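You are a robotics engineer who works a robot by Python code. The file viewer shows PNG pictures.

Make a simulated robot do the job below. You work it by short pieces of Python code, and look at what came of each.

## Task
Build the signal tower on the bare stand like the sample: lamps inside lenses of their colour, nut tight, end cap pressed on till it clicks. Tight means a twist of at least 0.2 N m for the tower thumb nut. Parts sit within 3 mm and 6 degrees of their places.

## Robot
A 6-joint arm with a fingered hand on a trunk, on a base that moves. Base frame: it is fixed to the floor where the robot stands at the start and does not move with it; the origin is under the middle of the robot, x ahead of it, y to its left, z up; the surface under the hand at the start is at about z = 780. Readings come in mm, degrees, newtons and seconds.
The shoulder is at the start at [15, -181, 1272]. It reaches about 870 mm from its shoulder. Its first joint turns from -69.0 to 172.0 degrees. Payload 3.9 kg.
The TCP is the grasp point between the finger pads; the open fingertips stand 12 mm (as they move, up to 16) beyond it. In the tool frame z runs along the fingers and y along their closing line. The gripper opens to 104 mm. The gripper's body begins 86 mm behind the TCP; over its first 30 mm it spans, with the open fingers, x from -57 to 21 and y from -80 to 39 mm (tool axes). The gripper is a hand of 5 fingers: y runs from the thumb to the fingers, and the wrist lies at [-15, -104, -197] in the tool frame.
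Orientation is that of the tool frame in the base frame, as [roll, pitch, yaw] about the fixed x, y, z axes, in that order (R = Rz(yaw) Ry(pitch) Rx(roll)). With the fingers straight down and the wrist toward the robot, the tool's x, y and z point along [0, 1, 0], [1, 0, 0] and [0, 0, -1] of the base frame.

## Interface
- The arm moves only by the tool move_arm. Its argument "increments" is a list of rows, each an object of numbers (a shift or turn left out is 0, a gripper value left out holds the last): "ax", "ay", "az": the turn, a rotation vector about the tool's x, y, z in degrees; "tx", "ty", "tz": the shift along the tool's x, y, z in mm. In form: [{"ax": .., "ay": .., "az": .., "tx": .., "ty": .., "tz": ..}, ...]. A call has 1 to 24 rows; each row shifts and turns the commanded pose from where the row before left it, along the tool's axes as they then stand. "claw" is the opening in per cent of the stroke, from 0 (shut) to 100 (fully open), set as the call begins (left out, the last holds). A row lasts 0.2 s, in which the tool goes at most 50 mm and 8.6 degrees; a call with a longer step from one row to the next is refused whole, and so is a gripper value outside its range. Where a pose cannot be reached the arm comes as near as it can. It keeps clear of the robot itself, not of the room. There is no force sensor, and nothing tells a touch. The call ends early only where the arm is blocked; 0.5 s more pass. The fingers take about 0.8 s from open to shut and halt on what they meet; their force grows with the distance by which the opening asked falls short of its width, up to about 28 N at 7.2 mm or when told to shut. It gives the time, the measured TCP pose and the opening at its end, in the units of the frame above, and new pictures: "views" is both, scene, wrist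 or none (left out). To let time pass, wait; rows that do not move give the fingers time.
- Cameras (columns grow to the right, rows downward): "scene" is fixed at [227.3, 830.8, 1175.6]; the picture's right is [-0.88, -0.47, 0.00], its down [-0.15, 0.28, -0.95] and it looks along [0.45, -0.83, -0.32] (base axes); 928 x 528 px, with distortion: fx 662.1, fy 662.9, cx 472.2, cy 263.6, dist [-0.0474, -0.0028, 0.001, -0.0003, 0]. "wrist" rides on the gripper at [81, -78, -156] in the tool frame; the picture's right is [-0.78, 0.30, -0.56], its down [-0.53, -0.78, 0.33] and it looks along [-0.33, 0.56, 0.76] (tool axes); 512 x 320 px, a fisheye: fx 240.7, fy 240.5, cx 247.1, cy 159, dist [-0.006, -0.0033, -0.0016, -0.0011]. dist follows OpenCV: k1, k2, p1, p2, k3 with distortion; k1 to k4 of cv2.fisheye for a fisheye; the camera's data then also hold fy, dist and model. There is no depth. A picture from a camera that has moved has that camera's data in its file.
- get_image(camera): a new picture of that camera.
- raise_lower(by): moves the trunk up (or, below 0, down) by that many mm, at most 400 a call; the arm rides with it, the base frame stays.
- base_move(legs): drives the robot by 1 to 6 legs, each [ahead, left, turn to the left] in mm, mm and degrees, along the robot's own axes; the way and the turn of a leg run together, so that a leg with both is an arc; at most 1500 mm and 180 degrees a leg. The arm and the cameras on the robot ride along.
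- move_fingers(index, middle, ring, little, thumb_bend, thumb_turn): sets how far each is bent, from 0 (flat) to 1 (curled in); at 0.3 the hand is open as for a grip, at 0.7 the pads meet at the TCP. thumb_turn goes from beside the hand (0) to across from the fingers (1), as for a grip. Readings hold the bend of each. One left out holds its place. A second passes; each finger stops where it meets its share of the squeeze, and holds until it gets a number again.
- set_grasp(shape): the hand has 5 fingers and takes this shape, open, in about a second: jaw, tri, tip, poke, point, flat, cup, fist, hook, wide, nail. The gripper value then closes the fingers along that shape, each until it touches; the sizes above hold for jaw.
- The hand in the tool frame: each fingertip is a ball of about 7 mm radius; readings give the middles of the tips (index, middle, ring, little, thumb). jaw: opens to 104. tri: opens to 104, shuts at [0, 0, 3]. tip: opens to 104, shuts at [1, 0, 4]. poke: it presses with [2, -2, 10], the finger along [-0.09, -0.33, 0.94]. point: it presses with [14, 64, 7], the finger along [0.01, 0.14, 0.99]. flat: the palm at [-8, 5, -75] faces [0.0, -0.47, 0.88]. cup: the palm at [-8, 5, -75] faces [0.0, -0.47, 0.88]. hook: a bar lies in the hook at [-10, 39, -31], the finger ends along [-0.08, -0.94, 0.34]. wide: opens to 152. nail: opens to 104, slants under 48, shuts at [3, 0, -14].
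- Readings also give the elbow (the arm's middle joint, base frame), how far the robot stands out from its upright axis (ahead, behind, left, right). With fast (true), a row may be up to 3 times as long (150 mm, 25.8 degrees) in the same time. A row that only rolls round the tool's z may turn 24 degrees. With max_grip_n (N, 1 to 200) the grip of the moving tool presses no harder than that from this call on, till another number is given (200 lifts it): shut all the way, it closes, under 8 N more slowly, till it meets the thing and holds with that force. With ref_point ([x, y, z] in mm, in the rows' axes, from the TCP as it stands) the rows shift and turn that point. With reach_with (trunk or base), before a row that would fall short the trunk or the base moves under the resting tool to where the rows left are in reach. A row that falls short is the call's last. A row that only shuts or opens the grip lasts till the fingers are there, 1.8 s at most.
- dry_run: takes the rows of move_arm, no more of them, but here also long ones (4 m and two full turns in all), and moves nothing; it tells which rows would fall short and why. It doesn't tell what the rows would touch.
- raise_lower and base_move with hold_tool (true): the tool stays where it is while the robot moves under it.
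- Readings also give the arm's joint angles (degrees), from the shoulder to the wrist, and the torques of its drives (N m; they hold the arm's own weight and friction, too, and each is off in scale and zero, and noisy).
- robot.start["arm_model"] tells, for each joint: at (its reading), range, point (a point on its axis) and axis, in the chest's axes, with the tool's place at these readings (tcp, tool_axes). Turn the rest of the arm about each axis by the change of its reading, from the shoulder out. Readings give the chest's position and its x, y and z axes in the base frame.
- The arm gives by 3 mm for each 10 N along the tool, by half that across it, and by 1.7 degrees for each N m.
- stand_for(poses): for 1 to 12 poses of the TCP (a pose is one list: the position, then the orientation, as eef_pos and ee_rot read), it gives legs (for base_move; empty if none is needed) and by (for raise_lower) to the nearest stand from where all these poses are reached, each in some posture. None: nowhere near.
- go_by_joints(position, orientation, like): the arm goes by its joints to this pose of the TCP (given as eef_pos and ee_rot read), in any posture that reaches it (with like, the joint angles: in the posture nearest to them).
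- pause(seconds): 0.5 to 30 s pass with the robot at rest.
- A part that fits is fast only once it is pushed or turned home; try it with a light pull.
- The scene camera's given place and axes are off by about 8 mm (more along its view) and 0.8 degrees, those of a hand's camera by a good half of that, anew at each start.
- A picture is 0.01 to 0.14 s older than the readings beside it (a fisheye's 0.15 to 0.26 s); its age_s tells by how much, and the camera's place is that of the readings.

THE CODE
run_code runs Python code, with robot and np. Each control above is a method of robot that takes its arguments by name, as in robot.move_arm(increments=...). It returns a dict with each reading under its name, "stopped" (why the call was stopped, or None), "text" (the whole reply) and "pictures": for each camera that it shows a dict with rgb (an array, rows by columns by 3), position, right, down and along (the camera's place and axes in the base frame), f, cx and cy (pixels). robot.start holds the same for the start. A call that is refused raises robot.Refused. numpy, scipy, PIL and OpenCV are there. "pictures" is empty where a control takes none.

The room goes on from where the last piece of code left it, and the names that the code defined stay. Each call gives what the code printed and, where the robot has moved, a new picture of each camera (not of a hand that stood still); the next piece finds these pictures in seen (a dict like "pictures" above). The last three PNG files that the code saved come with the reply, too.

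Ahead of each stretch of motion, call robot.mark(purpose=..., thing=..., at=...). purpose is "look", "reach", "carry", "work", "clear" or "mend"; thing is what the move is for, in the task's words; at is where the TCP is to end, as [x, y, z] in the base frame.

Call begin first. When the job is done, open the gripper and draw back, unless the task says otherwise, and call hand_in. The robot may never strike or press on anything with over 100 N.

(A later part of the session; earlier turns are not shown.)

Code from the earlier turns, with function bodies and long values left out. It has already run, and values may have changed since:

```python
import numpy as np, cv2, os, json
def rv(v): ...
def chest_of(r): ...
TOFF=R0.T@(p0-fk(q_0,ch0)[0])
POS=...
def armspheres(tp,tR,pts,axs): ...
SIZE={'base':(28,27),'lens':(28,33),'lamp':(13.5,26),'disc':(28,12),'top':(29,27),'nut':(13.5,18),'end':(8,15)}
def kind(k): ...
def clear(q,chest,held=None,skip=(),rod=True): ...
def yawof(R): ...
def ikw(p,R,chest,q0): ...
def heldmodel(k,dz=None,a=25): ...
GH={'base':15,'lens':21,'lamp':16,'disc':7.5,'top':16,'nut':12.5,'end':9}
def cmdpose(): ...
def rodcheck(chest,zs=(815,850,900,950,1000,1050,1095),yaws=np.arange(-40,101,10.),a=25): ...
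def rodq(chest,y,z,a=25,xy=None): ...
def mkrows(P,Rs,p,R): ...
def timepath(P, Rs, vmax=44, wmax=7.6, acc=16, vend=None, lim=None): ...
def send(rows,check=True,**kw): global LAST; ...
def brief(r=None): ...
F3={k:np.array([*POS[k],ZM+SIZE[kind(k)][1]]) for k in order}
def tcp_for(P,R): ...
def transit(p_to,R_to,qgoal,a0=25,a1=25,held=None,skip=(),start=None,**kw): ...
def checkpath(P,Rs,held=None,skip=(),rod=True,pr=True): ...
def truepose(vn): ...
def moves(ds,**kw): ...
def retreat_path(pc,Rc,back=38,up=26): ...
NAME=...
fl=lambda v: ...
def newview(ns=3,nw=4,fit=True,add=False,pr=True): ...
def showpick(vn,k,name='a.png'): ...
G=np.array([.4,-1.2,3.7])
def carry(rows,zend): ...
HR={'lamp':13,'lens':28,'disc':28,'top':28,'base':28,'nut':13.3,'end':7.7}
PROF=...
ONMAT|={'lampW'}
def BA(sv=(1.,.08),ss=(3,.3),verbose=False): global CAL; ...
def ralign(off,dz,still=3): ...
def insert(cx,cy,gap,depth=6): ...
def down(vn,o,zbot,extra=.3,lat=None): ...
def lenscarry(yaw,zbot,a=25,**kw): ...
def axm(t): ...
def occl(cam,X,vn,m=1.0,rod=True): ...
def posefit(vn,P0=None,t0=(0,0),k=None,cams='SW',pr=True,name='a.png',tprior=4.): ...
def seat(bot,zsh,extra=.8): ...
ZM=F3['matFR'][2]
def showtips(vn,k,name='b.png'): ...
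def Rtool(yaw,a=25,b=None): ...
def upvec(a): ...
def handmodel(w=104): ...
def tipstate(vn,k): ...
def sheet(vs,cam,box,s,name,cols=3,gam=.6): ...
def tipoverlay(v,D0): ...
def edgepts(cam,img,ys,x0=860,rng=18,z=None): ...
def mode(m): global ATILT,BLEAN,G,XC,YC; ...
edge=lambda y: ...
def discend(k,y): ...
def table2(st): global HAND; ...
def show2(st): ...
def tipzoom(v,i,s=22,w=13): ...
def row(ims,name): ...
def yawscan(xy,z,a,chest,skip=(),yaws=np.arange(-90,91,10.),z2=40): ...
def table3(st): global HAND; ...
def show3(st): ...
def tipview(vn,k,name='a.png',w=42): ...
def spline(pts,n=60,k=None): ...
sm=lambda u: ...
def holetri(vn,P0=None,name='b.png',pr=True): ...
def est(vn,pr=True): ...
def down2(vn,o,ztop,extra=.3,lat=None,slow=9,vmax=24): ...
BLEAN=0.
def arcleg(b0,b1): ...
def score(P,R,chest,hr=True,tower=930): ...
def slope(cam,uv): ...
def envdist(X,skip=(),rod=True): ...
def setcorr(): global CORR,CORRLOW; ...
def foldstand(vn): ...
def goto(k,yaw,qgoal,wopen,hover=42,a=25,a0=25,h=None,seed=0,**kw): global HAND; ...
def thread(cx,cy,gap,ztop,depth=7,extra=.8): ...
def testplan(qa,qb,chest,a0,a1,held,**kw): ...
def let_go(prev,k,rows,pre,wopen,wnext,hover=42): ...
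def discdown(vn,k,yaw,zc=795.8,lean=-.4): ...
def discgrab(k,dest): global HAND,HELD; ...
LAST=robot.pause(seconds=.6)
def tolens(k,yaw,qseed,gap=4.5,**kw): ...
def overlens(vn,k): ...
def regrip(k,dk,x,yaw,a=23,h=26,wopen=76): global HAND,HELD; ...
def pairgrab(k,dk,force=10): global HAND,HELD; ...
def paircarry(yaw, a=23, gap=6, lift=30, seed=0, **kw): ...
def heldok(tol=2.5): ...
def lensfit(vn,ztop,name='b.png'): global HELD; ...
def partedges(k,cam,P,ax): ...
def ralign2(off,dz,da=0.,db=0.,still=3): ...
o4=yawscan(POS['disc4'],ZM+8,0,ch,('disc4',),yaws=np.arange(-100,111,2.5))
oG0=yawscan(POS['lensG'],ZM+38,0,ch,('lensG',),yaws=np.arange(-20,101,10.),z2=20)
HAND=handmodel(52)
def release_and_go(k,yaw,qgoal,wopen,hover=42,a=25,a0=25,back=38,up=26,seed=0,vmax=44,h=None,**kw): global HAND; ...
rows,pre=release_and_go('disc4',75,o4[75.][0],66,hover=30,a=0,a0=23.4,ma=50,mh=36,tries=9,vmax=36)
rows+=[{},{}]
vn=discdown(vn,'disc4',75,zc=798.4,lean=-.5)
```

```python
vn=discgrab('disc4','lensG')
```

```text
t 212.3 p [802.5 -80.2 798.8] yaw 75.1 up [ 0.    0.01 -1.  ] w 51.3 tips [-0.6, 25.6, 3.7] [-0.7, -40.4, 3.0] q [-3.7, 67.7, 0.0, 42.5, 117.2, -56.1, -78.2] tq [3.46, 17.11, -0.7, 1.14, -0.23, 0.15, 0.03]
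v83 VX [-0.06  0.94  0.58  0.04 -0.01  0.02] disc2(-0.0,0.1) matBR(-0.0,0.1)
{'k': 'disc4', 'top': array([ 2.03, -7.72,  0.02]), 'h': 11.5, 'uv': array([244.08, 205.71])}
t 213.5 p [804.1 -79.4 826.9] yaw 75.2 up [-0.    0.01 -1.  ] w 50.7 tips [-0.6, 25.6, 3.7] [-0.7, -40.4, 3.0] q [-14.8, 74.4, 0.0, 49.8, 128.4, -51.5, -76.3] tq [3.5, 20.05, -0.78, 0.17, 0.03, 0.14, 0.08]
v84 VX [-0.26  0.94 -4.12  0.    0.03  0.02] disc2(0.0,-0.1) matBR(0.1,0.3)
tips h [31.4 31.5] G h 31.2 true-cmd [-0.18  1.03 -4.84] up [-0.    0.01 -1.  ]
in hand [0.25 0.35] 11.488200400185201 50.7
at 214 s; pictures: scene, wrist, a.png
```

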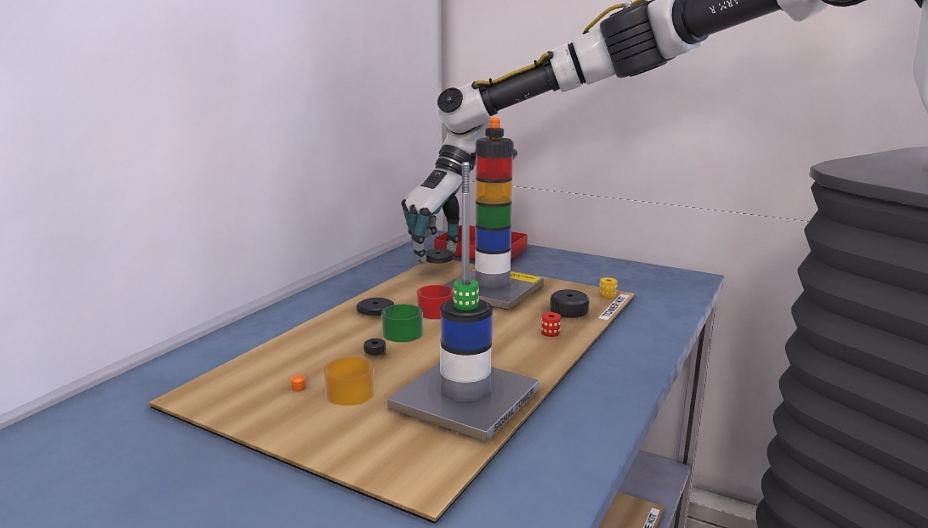

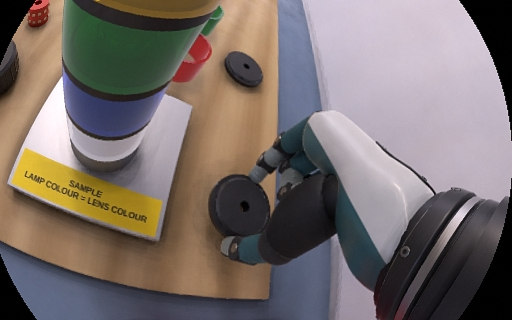

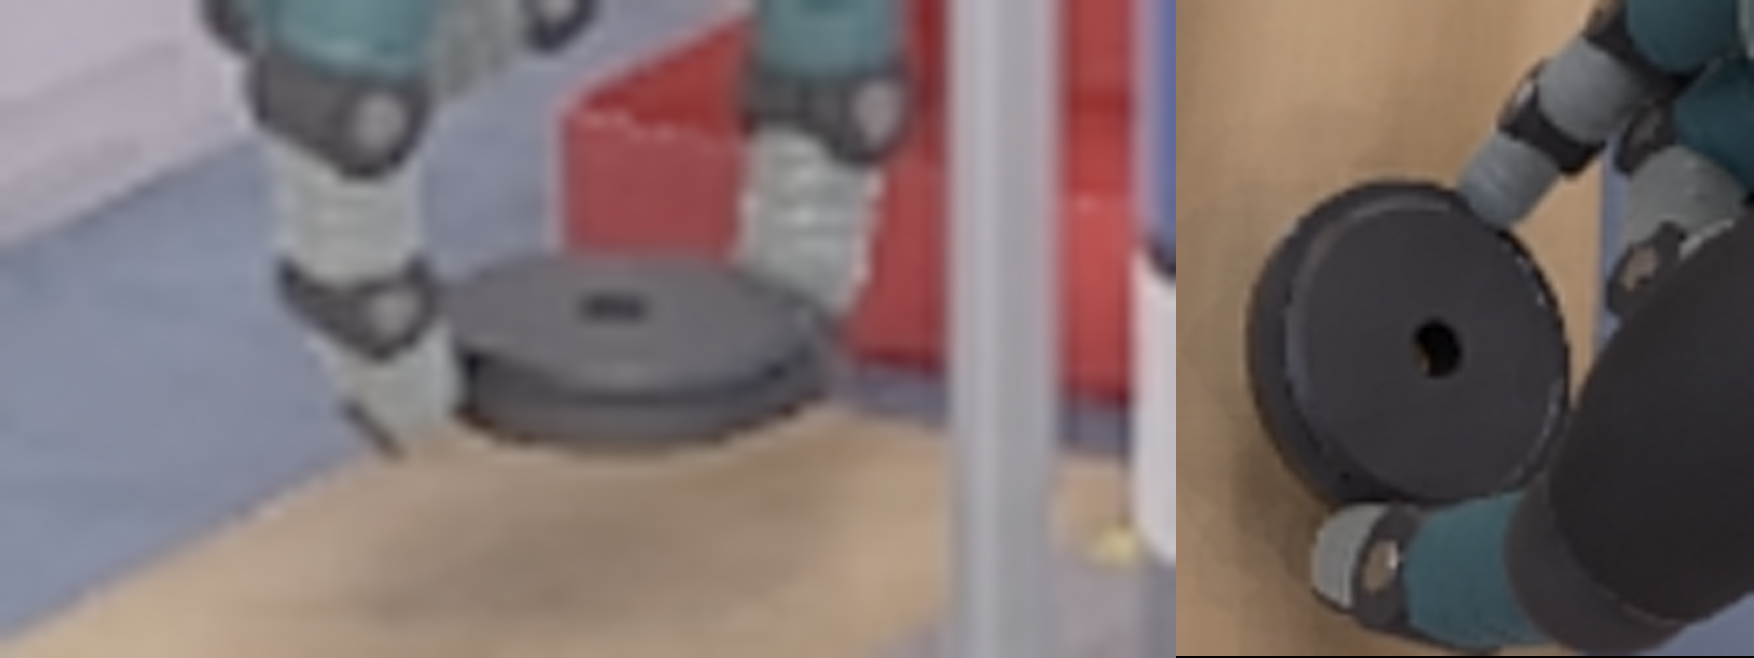

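```python
import inspect
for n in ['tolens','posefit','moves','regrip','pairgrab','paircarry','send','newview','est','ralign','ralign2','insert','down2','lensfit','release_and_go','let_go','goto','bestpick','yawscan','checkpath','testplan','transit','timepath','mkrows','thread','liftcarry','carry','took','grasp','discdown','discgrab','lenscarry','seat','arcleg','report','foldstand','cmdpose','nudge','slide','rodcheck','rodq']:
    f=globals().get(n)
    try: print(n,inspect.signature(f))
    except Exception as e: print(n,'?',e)
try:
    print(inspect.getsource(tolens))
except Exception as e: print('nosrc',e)
print(oG0.keys())
print(brief(LAST))
```

```text
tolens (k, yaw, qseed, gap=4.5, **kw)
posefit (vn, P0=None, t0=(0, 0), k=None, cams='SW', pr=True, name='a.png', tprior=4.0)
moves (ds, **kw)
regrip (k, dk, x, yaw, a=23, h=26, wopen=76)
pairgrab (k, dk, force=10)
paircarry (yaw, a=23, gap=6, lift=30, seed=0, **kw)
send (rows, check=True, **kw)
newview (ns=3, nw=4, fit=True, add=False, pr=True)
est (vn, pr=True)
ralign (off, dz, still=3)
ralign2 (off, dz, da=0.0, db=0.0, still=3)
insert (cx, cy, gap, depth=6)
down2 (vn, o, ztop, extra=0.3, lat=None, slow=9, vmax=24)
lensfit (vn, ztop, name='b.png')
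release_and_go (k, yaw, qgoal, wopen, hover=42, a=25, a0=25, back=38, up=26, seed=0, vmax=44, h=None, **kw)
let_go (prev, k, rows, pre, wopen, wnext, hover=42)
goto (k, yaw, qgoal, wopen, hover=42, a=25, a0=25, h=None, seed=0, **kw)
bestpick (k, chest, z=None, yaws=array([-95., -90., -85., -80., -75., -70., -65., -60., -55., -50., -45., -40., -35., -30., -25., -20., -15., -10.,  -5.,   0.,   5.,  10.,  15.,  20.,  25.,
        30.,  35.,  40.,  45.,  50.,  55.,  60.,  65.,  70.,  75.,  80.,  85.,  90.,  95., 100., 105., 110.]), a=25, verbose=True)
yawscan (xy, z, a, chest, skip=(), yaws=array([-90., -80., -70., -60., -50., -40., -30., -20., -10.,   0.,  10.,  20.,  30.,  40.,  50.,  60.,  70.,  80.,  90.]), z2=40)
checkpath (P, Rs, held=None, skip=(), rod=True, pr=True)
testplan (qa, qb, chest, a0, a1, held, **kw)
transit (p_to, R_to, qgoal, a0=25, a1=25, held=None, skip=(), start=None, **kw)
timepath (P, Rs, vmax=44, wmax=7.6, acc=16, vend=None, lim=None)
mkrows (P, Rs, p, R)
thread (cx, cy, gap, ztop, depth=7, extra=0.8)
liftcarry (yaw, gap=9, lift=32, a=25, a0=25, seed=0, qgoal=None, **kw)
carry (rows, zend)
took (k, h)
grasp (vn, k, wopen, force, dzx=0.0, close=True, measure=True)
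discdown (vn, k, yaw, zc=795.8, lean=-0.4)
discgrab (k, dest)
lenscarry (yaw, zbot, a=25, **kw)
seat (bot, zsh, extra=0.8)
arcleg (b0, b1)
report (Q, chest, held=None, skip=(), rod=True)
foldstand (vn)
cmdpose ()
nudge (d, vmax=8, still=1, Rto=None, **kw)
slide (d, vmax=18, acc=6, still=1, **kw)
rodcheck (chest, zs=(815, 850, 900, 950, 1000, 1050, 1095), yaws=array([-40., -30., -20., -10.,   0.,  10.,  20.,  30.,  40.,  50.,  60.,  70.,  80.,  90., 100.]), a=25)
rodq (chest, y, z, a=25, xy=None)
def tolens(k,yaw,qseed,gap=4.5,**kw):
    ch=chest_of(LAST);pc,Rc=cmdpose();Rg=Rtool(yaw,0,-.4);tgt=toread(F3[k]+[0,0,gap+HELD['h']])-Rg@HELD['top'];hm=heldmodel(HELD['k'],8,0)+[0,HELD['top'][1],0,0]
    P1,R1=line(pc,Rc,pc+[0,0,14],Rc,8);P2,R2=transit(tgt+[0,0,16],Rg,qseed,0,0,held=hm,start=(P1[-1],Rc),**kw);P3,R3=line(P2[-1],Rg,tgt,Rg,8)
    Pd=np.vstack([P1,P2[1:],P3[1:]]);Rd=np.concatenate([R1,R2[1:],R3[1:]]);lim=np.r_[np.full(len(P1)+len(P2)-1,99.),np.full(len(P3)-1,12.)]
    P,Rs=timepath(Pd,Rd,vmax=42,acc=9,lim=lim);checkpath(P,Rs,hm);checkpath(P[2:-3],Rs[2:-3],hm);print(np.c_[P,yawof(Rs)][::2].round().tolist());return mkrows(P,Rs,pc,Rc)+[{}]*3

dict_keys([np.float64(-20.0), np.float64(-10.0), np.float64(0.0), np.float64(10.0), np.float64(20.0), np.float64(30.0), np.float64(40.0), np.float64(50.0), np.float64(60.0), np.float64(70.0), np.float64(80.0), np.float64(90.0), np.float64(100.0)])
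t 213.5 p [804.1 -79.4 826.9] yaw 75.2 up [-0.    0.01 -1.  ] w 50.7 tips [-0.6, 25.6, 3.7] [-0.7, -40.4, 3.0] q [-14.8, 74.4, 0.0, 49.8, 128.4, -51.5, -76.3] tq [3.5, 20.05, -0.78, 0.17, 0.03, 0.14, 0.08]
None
at 214 s; pictures: none, as the robot has not moved
```

```python
print(SIZE,GH,HR,PROF,G,TOFF,BLEAN)
rows=tolens('lensG',20,oG0[20.][0],ma=50,mh=36)
print(len(rows));print(robot.dry_run(increments=rows[:24])['text'][:300])
```

```text
{'base': (28, 27), 'lens': (28, 33), 'lamp': (13.5, 26), 'disc': (28, 12), 'top': (29, 27), 'nut': (13.5, 18), 'end': (8, 15)} {'base': 15, 'lens': 22, 'lamp': 16, 'disc': 8.3, 'top': 16, 'nut': 12.5, 'end': 9} {'lamp': 13, 'lens': 28, 'disc': 28, 'top': 28, 'base': 28, 'nut': 13.3, 'end': 7.7} {'lamp': [(12.8, 0), (12.8, -26)], 'lens': [(28, 0), (28, -33)], 'disc': [(22.5, 0), (28, -3.7), (28, -8), (22.5, -11.7)], 'top': [(24, 0), (28, -4), (28, -22), (23, -26.5)], 'nut': [(13.3, 0), (13.3, -11), (7.2, -17)], 'end': [(5, 0), (7.7, -3), (7.7, -15)]} [ 0.4 -1.2  3.7] [-2.33  0.32  3.05] 0.0
transit {'arm': 49, 'hand': 18, 'own': 176, 'sv': 21, 'jm': 29, 'L': 398, 'turn': 55} 15542
rows 15 ikerr 0.2 {'arm': 49, 'hand': 2, 'own': 168, 'sv': 21, 'jm': 32, 'L': 416, 'turn': 55} max dq [ 9.  7.  0. 10. 15.  5. 21.]
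rows 10 ikerr 0.1 {'arm': 49, 'hand': 29, 'own': 195, 'sv': 21, 'jm': 40, 'L': 335, 'turn': 49} max dq [ 9.  7.  0. 10. 15.  5. 21.]
[[804.0, -81.0, 835.0, 75.0], [828.0, -72.0, 867.0, 73.0], [859.0, -20.0, 907.0, 67.0], [855.0, 57.0, 932.0, 58.0], [809.0, 120.0, 937.0, 44.0], [758.0, 141.0, 892.0, 30.0], [727.0, 145.0, 856.0, 21.0], [724.0, 146.0, 836.0, 20.0]]
18
every row is in reach
fingertips at the last pose, as now bent (base frame): [[748.0, 155.0, 833.0], [724.0, 137.0, 894.0], [727.0, 120.0, 901.0], [731.0, 109.0, 906.0], [686.0, 132.0, 833.0]]
at 214 s; pictures: scene, wrist
```

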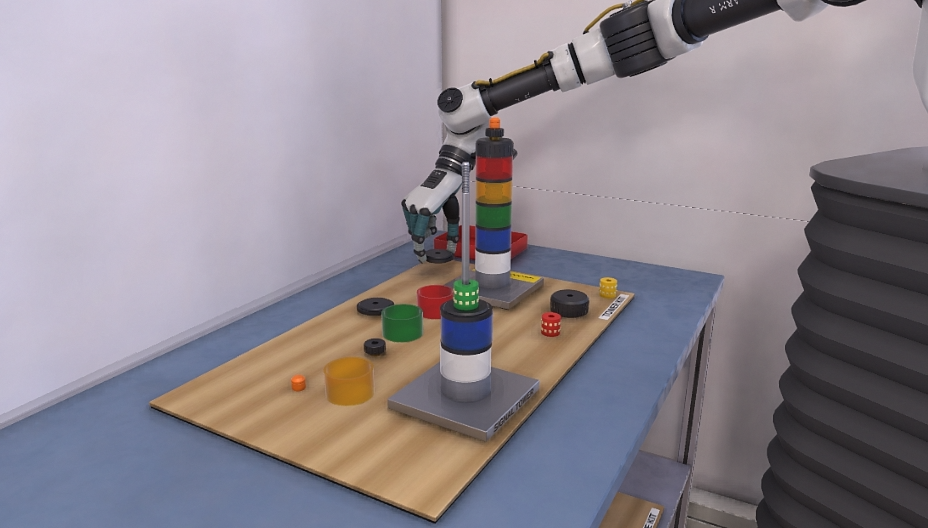

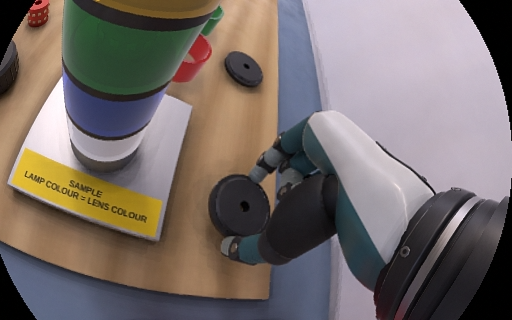

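```python
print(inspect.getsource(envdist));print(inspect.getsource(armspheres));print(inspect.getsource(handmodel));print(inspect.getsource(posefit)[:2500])
pc,Rc=cmdpose();P=[];Rs=[]
p,R=pc,Rc
for r in rows:
    p=p+R@[r.get(k,0) for k in('tx','ty','tz')];R=R@rv([r.get(k,0) for k in('ax','ay','az')]);P.append(p);Rs.append(R)
Q=checkpath(np.array(P),np.array(Rs));tp,tR,da,dh,ds,sv=clear(Q,chest_of(LAST));print(da.min(1).round(),da.argmin(1),dh.min(1).round(),dh.argmin(1))
```

```text
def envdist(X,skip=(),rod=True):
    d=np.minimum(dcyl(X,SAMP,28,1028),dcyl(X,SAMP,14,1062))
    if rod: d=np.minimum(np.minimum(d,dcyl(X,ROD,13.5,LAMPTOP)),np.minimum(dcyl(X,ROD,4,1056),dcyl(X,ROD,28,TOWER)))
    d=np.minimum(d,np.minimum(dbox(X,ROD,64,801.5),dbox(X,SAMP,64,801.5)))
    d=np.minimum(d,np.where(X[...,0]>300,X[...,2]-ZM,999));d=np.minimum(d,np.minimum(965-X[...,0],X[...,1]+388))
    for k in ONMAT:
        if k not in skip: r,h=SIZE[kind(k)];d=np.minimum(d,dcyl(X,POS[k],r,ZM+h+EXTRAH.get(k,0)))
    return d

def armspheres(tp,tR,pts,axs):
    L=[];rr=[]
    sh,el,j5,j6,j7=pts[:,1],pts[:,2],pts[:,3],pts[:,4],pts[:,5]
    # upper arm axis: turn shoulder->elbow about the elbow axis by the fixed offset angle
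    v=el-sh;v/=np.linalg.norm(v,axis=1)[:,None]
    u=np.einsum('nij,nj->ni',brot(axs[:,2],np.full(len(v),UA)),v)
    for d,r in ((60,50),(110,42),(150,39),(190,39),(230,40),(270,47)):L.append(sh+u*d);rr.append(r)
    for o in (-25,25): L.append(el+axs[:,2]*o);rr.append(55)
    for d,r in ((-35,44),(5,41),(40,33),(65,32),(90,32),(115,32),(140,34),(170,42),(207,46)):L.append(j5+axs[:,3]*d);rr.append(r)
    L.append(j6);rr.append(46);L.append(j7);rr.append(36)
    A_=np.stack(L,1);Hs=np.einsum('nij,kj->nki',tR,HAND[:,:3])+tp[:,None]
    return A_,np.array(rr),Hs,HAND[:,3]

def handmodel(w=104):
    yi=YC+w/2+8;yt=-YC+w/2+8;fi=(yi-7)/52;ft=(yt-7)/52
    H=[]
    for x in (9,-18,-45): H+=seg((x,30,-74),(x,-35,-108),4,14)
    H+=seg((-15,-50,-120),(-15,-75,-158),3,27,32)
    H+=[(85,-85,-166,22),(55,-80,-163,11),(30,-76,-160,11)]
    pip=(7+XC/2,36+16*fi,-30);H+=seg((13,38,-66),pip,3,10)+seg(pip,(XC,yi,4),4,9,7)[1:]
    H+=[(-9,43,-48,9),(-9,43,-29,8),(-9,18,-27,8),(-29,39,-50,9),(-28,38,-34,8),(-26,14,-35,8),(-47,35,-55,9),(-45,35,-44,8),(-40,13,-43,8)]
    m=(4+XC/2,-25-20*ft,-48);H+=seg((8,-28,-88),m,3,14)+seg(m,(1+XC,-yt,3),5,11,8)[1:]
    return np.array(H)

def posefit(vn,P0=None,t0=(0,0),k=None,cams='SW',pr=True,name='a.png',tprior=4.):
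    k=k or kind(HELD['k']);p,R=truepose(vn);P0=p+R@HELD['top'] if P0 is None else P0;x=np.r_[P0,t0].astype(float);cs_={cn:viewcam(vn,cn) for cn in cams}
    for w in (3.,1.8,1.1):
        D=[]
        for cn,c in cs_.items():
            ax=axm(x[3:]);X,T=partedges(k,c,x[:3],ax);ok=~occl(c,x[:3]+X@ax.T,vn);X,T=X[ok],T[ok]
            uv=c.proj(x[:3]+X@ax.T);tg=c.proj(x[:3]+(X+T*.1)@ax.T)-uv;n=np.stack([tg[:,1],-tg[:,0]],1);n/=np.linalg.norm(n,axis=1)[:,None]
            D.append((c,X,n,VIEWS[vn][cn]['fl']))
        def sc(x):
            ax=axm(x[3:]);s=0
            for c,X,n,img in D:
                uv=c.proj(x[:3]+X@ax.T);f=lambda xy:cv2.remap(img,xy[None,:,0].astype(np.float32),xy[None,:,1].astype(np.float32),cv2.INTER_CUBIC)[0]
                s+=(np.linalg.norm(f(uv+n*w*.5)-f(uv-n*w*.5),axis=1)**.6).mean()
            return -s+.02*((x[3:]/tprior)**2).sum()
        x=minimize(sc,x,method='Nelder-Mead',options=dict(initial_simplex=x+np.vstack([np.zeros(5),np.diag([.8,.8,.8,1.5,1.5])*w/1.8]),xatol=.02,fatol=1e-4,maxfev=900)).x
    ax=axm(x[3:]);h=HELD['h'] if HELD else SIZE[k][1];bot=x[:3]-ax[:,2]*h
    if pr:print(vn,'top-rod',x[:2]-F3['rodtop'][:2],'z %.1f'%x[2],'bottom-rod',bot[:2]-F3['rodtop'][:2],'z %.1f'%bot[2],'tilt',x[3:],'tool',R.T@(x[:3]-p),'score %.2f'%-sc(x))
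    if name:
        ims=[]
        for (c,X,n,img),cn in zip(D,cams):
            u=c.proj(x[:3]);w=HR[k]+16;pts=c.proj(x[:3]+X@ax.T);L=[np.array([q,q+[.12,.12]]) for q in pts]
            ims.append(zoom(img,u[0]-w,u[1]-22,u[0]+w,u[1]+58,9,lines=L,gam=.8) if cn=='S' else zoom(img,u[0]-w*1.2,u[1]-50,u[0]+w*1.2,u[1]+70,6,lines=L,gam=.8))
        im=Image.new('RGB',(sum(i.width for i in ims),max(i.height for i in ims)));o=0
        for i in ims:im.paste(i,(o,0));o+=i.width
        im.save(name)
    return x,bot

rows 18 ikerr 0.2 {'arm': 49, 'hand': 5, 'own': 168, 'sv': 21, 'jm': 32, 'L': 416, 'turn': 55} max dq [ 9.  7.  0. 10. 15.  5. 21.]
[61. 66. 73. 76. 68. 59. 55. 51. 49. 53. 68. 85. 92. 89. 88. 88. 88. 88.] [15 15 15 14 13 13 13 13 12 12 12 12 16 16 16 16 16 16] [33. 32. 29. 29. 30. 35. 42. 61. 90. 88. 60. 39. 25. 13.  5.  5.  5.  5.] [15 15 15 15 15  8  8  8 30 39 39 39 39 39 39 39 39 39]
at 214 s; pictures: scene, wrist
```

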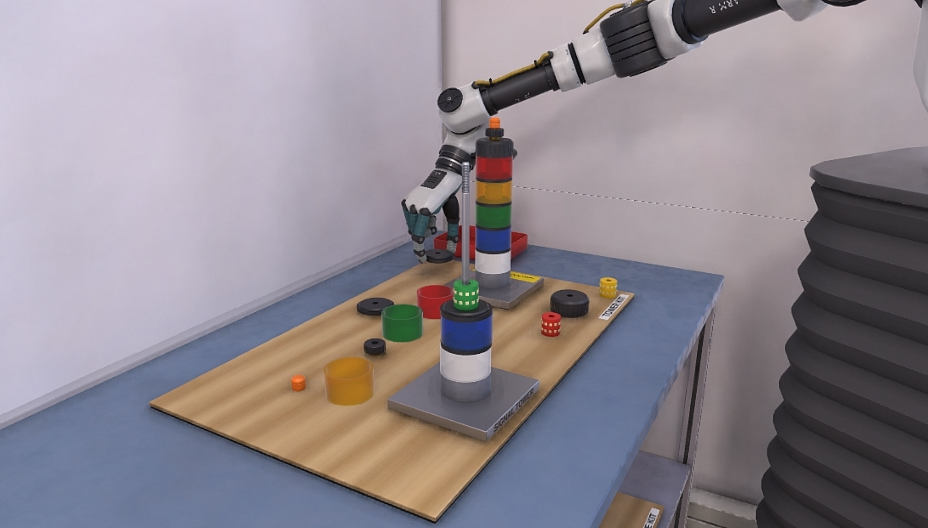

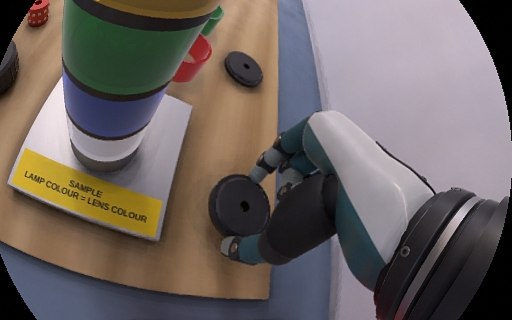

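```python
robot.mark(purpose='carry',thing='spacer disc',at=fl([*POS['lensG'],ZM+41]))
send(rows,check=False);brief();vn=newview(6,6);heldok();x,bot=posefit(vn);print('disc-lens',x[:3]-F3['lensG'],'bot',bot-F3['lensG'])
```

```text
t 218.0 p [723.  146.9 834.4] yaw 20.1 up [ 0.    0.01 -1.  ] w 50.7 tips [-0.6, 25.6, 3.7] [-1.0, -39.7, 2.8] q [-2.3, 42.3, 0.0, 94.9, 13.7, -64.8, 51.5] tq [7.27, 12.42, -0.65, 5.79, -1.1, 0.48, 0.12]
v85 VX [-2.66  1.29  0.36  0.06  0.04 -0.03] lensY(0.1,0.3) nut(0.0,-0.8) stc1(0.1,0.2)
in hand [0.35 0.9 ] 9.14098069773839 50.7
v85 top-rod [ 160.19 -111.85] z 833.3 bottom-rod [ 160.38 -112.29] z 821.9 tilt [-2.19 -0.94] tool [ 0.79 -7.39  1.59] score 19.35
disc-lens [-1.6   0.98 12.92] bot [-1.41  0.54  1.43]
at 218 s; pictures: scene, wrist, a.png
```

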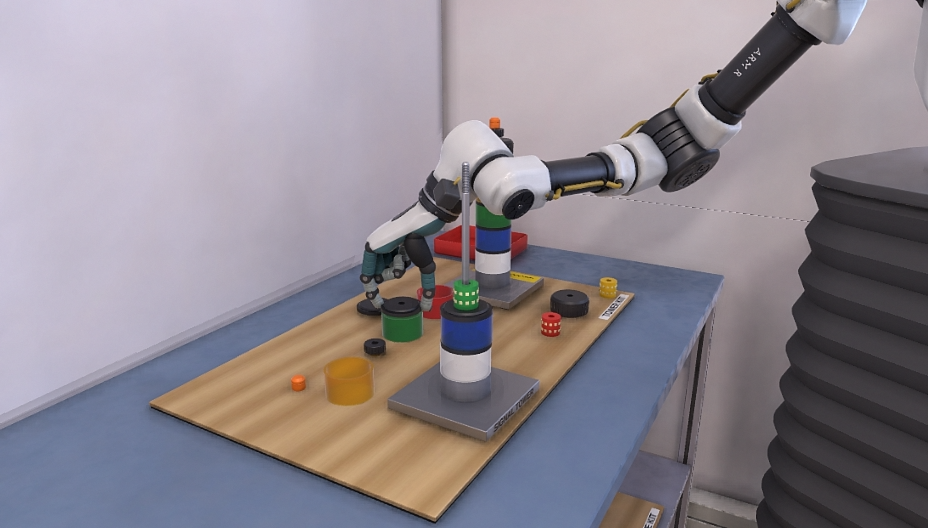

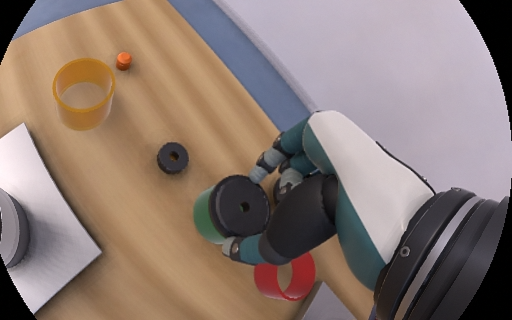

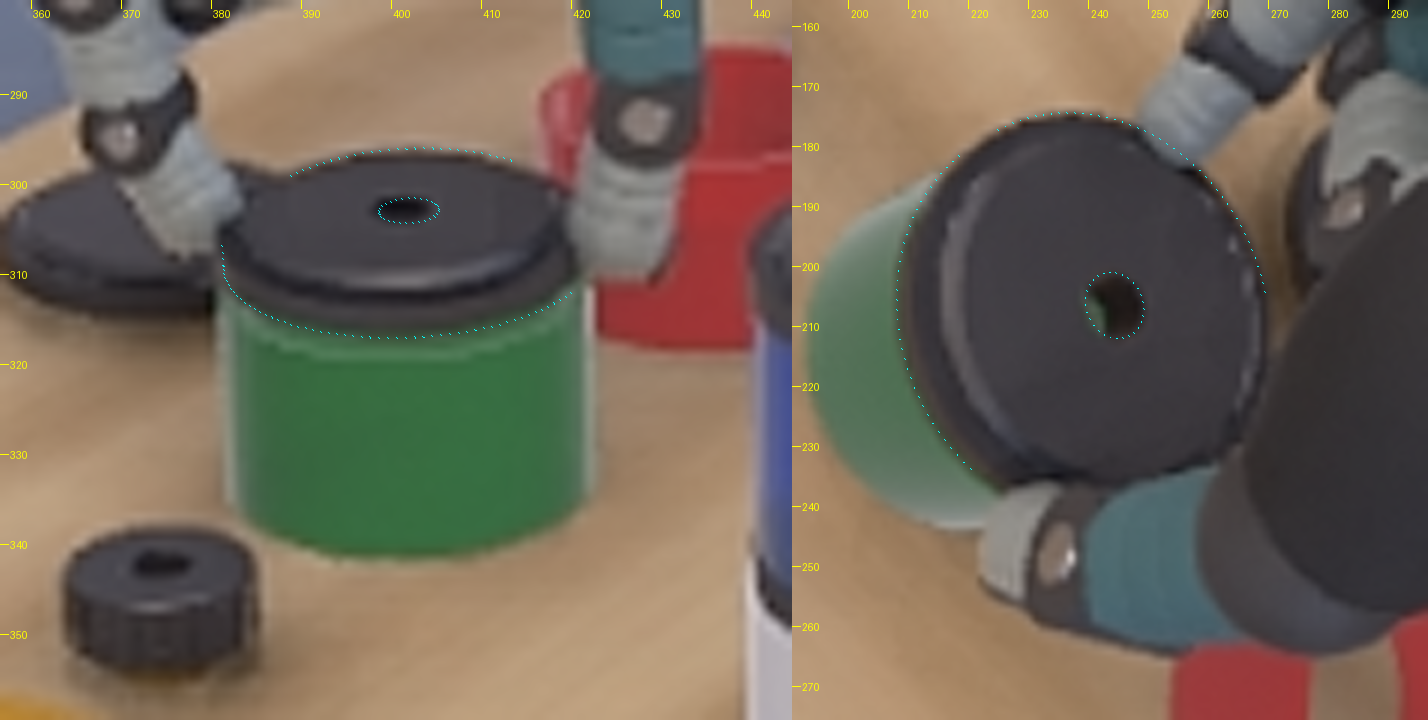

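```python
cm=moves([[1.0,-.55,-.4],[.15,-.05,-1.6],[0,0,-2.2],[0,0,-2.0],[0,0,0],[0,0,0]]);brief()
vn=newview(6,6);x,bot=posefit(vn);print('disc-lens',x[:3]-F3['lensG'],'bot',bot-F3['lensG'])
```

```text
t 219.3 p [724.4 145.3 828.9] yaw 20.1 up [ 0.    0.01 -1.  ] w 49.8 tips [-0.6, 25.6, 3.7] [0.4, -39.8, 3.8] q [-2.3, 42.0, 0.0, 94.1, 13.5, -63.9, 51.2] tq [6.91, 12.04, -0.71, 5.64, -1.16, 0.41, 0.08]
v86 VX [-0.7   1.31  0.24  0.03  0.01 -0.03] lensY(0.1,0.1) nut(-0.2,-0.2) stc1(0.3,0.4)
v86 top-rod [ 162.71 -112.92] z 828.6 bottom-rod [ 162.97 -113.18] z 817.1 tilt [-1.32 -1.27] tool [ 0.72 -6.99  2.25] score 19.66
disc-lens [ 0.92 -0.09  8.21] bot [ 1.18 -0.35 -3.28]
at 219 s; pictures: scene, wrist, a.png
```

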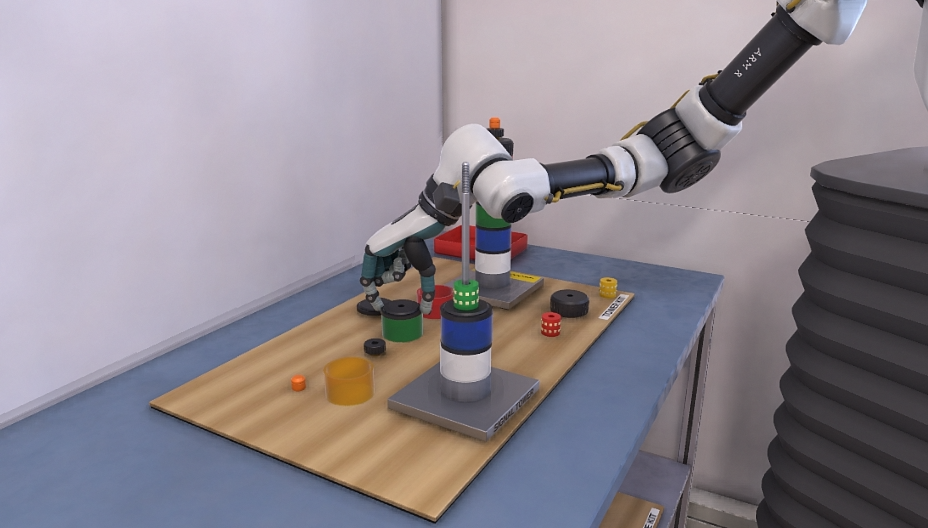

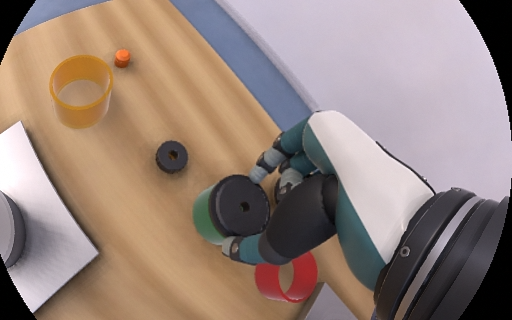

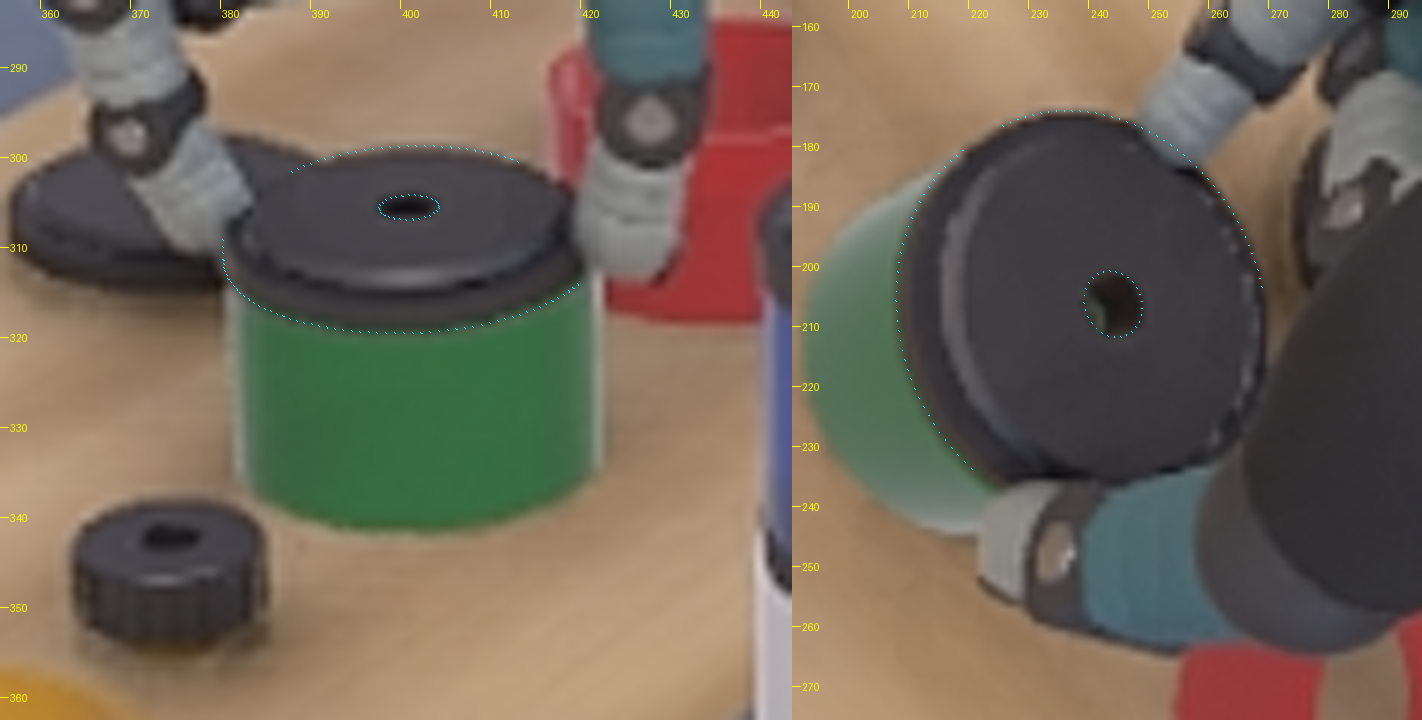

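```python
ch=chest_of(LAST);HAND=handmodel(76)
o=yawscan(POS['lensG'],ZM+26,23,ch,skip=('lensG',),yaws=np.arange(-40,61,5.))
HAND=handmodel(52);rodcheck(ch,zs=(930,950,1000,1050,1095),yaws=np.arange(-40,111,10.),a=23)
```

```text
-40.0 [  2.  28.   0.  89. -14. -80. 113.] {'arm': 38, 'hand': 9, 'own': 116, 'sv': 85, 'jm': 29, 'tall': 89}
-35.0 [ -0.  30.   0.  91. -11. -76. 110.] {'arm': 49, 'hand': 9, 'own': 122, 'sv': 82, 'jm': 32, 'tall': 88}
-30.0 [ -2.  32.   0.  93.  -9. -73. 108.] {'arm': 60, 'hand': 10, 'own': 129, 'sv': 79, 'jm': 36, 'tall': 87}
-25.0 [ -4.  34.   0.  94.  -6. -69. 105.] {'arm': 71, 'hand': 11, 'own': 137, 'sv': 76, 'jm': 40, 'tall': 87}
-20.0 [ -6.  36.   0.  95.  -3. -65. 102.] {'arm': 82, 'hand': 11, 'own': 145, 'sv': 73, 'jm': 43, 'tall': 88}
-15.0 [ -8.  38.   0.  95.   0. -61. 100.] {'arm': 93, 'hand': 11, 'own': 154, 'sv': 70, 'jm': 42, 'tall': 89}
-10.0 [-10.  41.   0.  95.   3. -57.  96.] {'arm': 85, 'hand': 12, 'own': 162, 'sv': 66, 'jm': 42, 'tall': 87}
-5.0 [-12.  43.   0.  95.   7. -53.  93.] {'arm': 73, 'hand': 13, 'own': 171, 'sv': 63, 'jm': 42, 'tall': 83}
0.0 [-13.  45.   0.  95.  11. -49.  89.] {'arm': 61, 'hand': 13, 'own': 179, 'sv': 59, 'jm': 42, 'tall': 75}
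5.0 [-14.  48.   0.  95.  15. -45.  84.] {'arm': 49, 'hand': 15, 'own': 187, 'sv': 54, 'jm': 43, 'tall': 67}
10.0 [-15.  50.   0.  94.  20. -41.  79.] {'arm': 37, 'hand': 17, 'own': 195, 'sv': 49, 'jm': 44, 'tall': 60}
15.0 [-16.  51.   0.  94.  26. -38.  72.] {'arm': 27, 'hand': 19, 'own': 201, 'sv': 45, 'jm': 44, 'tall': 54}
20.0 [-16.  53.   0.  93.  33. -35.  64.] {'arm': 17, 'hand': 19, 'own': 207, 'sv': 41, 'jm': 44, 'tall': 49}
25.0 [-15.  55.   0.  92.  41. -33.  55.] {'arm': 9, 'hand': 19, 'own': 212, 'sv': 38, 'jm': 44, 'tall': 45}
rod 20.0 [ -2.  26.   0. 125.   9. -80.  63.] [  18.   39.    0.  137.   27. -108.   71.] {'arm': 63, 'hand': 8, 'own': 106, 'sv': 26, 'jm': 7, 'L': 165, 'turn': 0}
rod 30.0 [ -5.  35.   0. 125.  20. -74.  59.] [  9.  61.   0. 137.  44. -86.  79.] {'arm': 63, 'hand': 8, 'own': 140, 'sv': 14, 'jm': 7, 'L': 165, 'turn': 0}
rod 70.0 [ -0.  53.   0. 114.  67. -62.  17.] [  9.  79.   0. 122.  88. -60.  32.] {'arm': 63, 'hand': 8, 'own': 208, 'sv': 15, 'jm': 22, 'L': 165, 'turn': 0}
rod 80.0 [  5.  52.   0. 109.  76. -68.   4.] [ 18.  68.   0. 117.  91. -74.  18.] {'arm': 63, 'hand': 8, 'own': 204, 'sv': 33, 'jm': 27, 'L': 165, 'turn': 0}
rod 90.0 [ 11.  49.   0. 103.  81. -77.  -8.] [ 26.  61.   0. 111.  93. -86.   7.] {'arm': 63, 'hand': 8, 'own': 197, 'sv': 46, 'jm': 29, 'L': 165, 'turn': 0}
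rod 100.0 [ 17.  45.   0.  97.  82. -87. -19.] [ 32.  54.   0. 105.  95. -97.  -2.] {'arm': 63, 'hand': 8, 'own': 189, 'sv': 57, 'jm': 18, 'L': 165, 'turn': 0}
rod 110.0 [ 23.  41.   0.  91.  82. -97. -28.] [  38.   49.    0.   99.   95. -107.  -10.] {'arm': 63, 'hand': 8, 'own': 182, 'sv': 66, 'jm': 8, 'L': 165, 'turn': 0}
at 219 s; pictures: none, as the robot has not moved
```

```python
hm=heldmodel('lensB',dz=26,a=23);ONMAT.discard('lensG')
for y0 in (0.,-10.):
    qa=ikw(tcp_for([*POS['lensG'],ZM+56],Rtool(y0,23)),Rtool(y0,23),ch,o[y0][0])[0][0]
    for y1 in (84.,):
        testplan(qa,rodq(ch,y1,1100,23),ch,23,23,hm,ma=48,mh=28)
ONMAT.add('lensG')
```

```text
{'arm': 61, 'hand': 12, 'own': 201, 'sv': 28, 'jm': 30, 'L': 375, 'turn': 84} 8712 [[717.0, 144.0, 850.0, 0.0], [702.0, 186.0, 902.0, 12.0], [685.0, 221.0, 955.0, 25.0], [664.0, 247.0, 1009.0, 37.0], [639.0, 260.0, 1061.0, 49.0], [609.0, 263.0, 1103.0, 62.0], [575.0, 259.0, 1118.0, 75.0]]
{'arm': 85, 'hand': 12, 'own': 180, 'sv': 28, 'jm': 29, 'L': 376, 'turn': 94} 9754 [[717.0, 144.0, 850.0, -10.0], [702.0, 185.0, 903.0, 4.0], [684.0, 221.0, 957.0, 18.0], [663.0, 248.0, 1011.0, 31.0], [638.0, 263.0, 1062.0, 45.0], [609.0, 265.0, 1104.0, 59.0], [575.0, 261.0, 1118.0, 74.0]]
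at 219 s; pictures: none, as the robot has not moved
```

```python
vn=regrip('lensG','disc4',x,0.)
```

```text
rows 5 ikerr 0.0 {'arm': 61, 'hand': 13, 'own': 171, 'sv': 77, 'jm': 48, 'L': 18, 'turn': 17} max dq [ 4.  1.  0.  1.  2.  4. 10.]
t 226.0 p [718.8 140.7 815.1] yaw 0.2 up [ 0.39  0.01 -0.92] w 79.8 tips [-0.2, 44.8, 3.8] [0.5, -45.8, 2.9] q [-13.5, 45.0, 0.0, 95.0, 9.3, -48.1, 89.5] tq [5.25, 12.16, -0.73, 5.13, -1.11, 0.28, -0.03]
v87 VX [-1.01 -0.    0.56 -0.02  0.06  0.2 ] lensY(0.1,-0.2) nut(-0.3,0.3) stc2(0.6,0.0) matBL(0.2,-1.0)
tips h [25.5 25.8] G h 25.4 true-cmd [-0.47 -1.54 -0.22] up [ 0.39  0.01 -0.92]
disc [716.62 144.98 827.8 ] G-disc [ -0.21  -1.29 -15.12] in tool [-1.19 -0.22 -0.51]
at 226 s; pictures: scene, wrist, a.png
```

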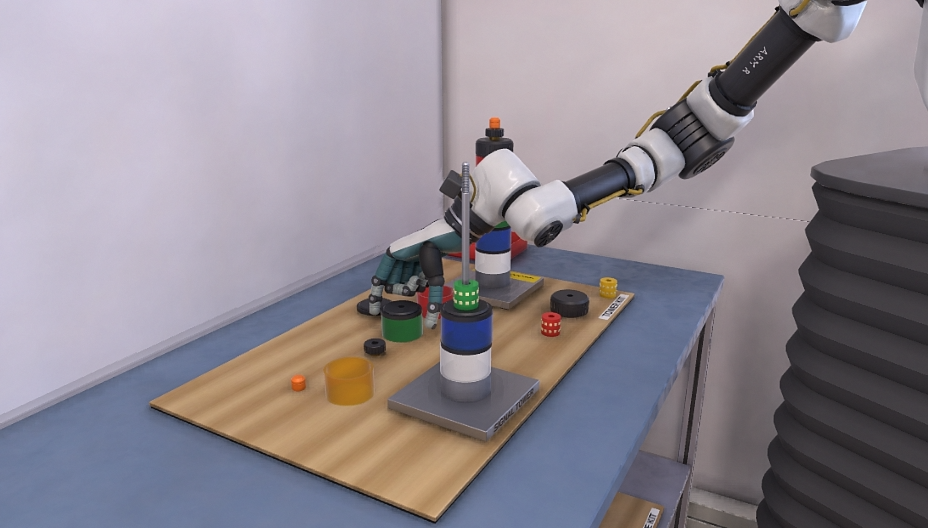

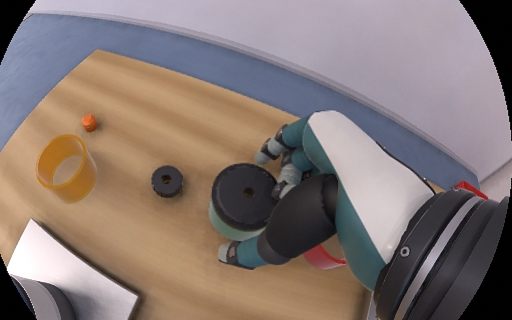

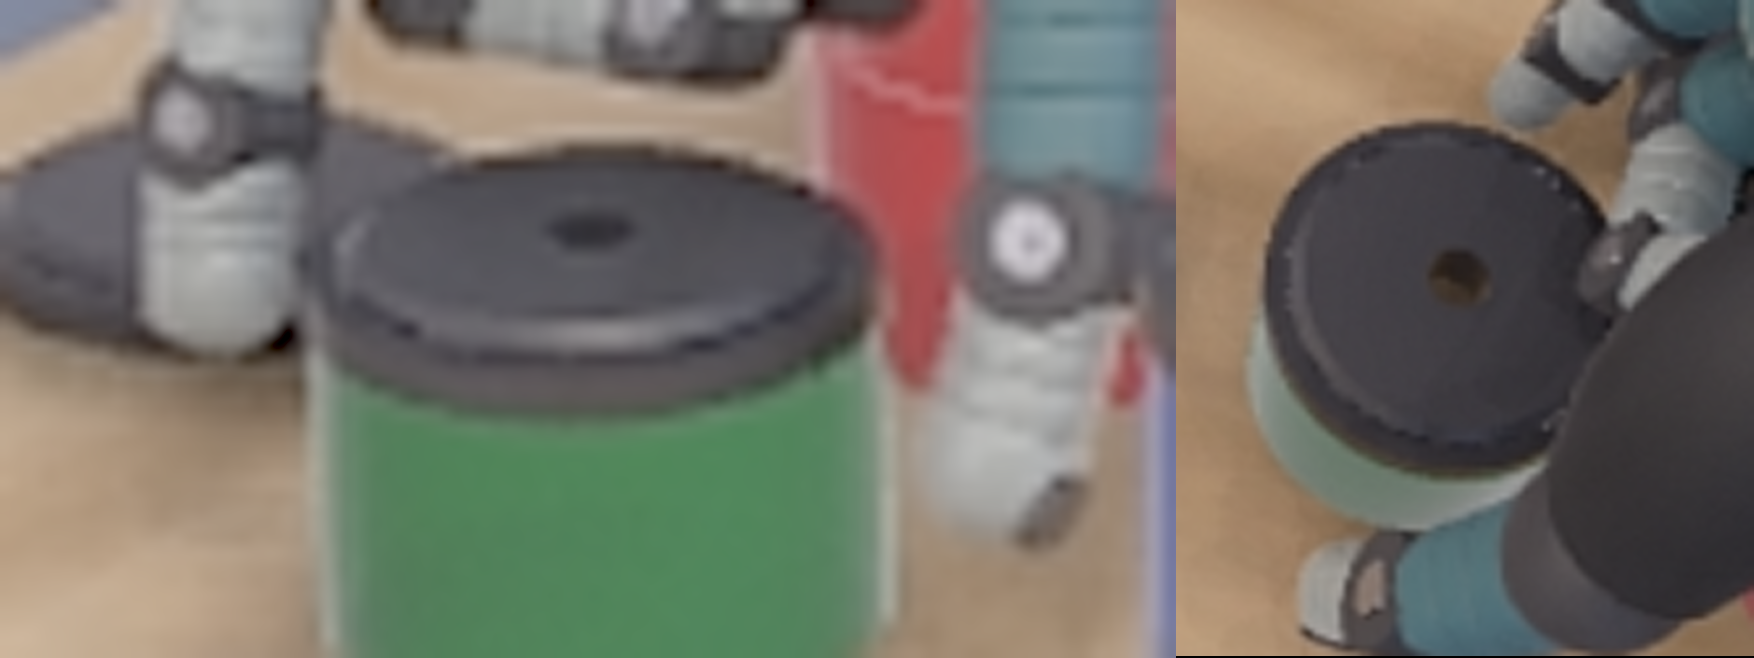

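```python
ATILT=23;vn=pairgrab('lensG','disc4');NAME['disc4']='green lens with its spacer disc'
rows=paircarry(84,ma=48,mh=28);print(len(rows),robot.dry_run(increments=rows[:24])['text'][:60])
```

```text
t 228.0 p [718.8 140.6 814.8] yaw 0.1 up [ 0.39  0.01 -0.92] w 50.8 tips [0.0, 32.2, 3.6] [-0.6, -33.4, 3.0] q [-13.5, 45.0, 0.0, 95.0, 9.3, -48.2, 89.4] tq [5.47, 11.59, -0.73, 5.06, -1.21, 0.42, 0.07]
v88 VX [-0.47  0.39  1.72  0.01  0.03  0.09] lensY(0.1,-0.2) nut(-0.2,0.3) stc2(0.6,0.0) matBL(0.2,-0.3)
{'k': 'disc4', 'lens': 'lensG', 'top': array([ 7.1 , -0.27, -8.9 ]), 'h': 11.5, 'uv': array([248.18, 192.08])}
tips h [26.5 26.2] G h 26.3 true-cmd [ 0.25 -1.16  0.71] up [ 0.39  0.01 -0.92]
transit {'arm': 61, 'hand': 9, 'own': 198, 'sv': 28, 'jm': 31, 'L': 372, 'turn': 84} 8665
rows 18 ikerr 0.2 {'arm': 61, 'hand': 22, 'own': 183, 'sv': 28, 'jm': 30, 'L': 426, 'turn': 84} max dq [5. 4. 0. 3. 9. 4. 8.]
rows 10 ikerr 0.2 {'arm': 78, 'hand': 24, 'own': 215, 'sv': 28, 'jm': 30, 'L': 291, 'turn': 66} max dq [5. 4. 0. 3. 9. 4. 8.]
[[718.0, 143.0, 826.0, -0.0], [714.0, 156.0, 862.0, 4.0], [698.0, 198.0, 918.0, 17.0], [675.0, 235.0, 983.0, 32.0], [647.0, 256.0, 1046.0, 47.0], [614.0, 261.0, 1097.0, 61.0], [578.0, 258.0, 1111.0, 76.0], [556.0, 258.0, 1096.0, 84.0], [556.0, 258.0, 1071.0, 84.0]]
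21 every row is in reach
fingertips at the last pose, as now be
at 228 s; pictures: scene, wrist, a.png
```

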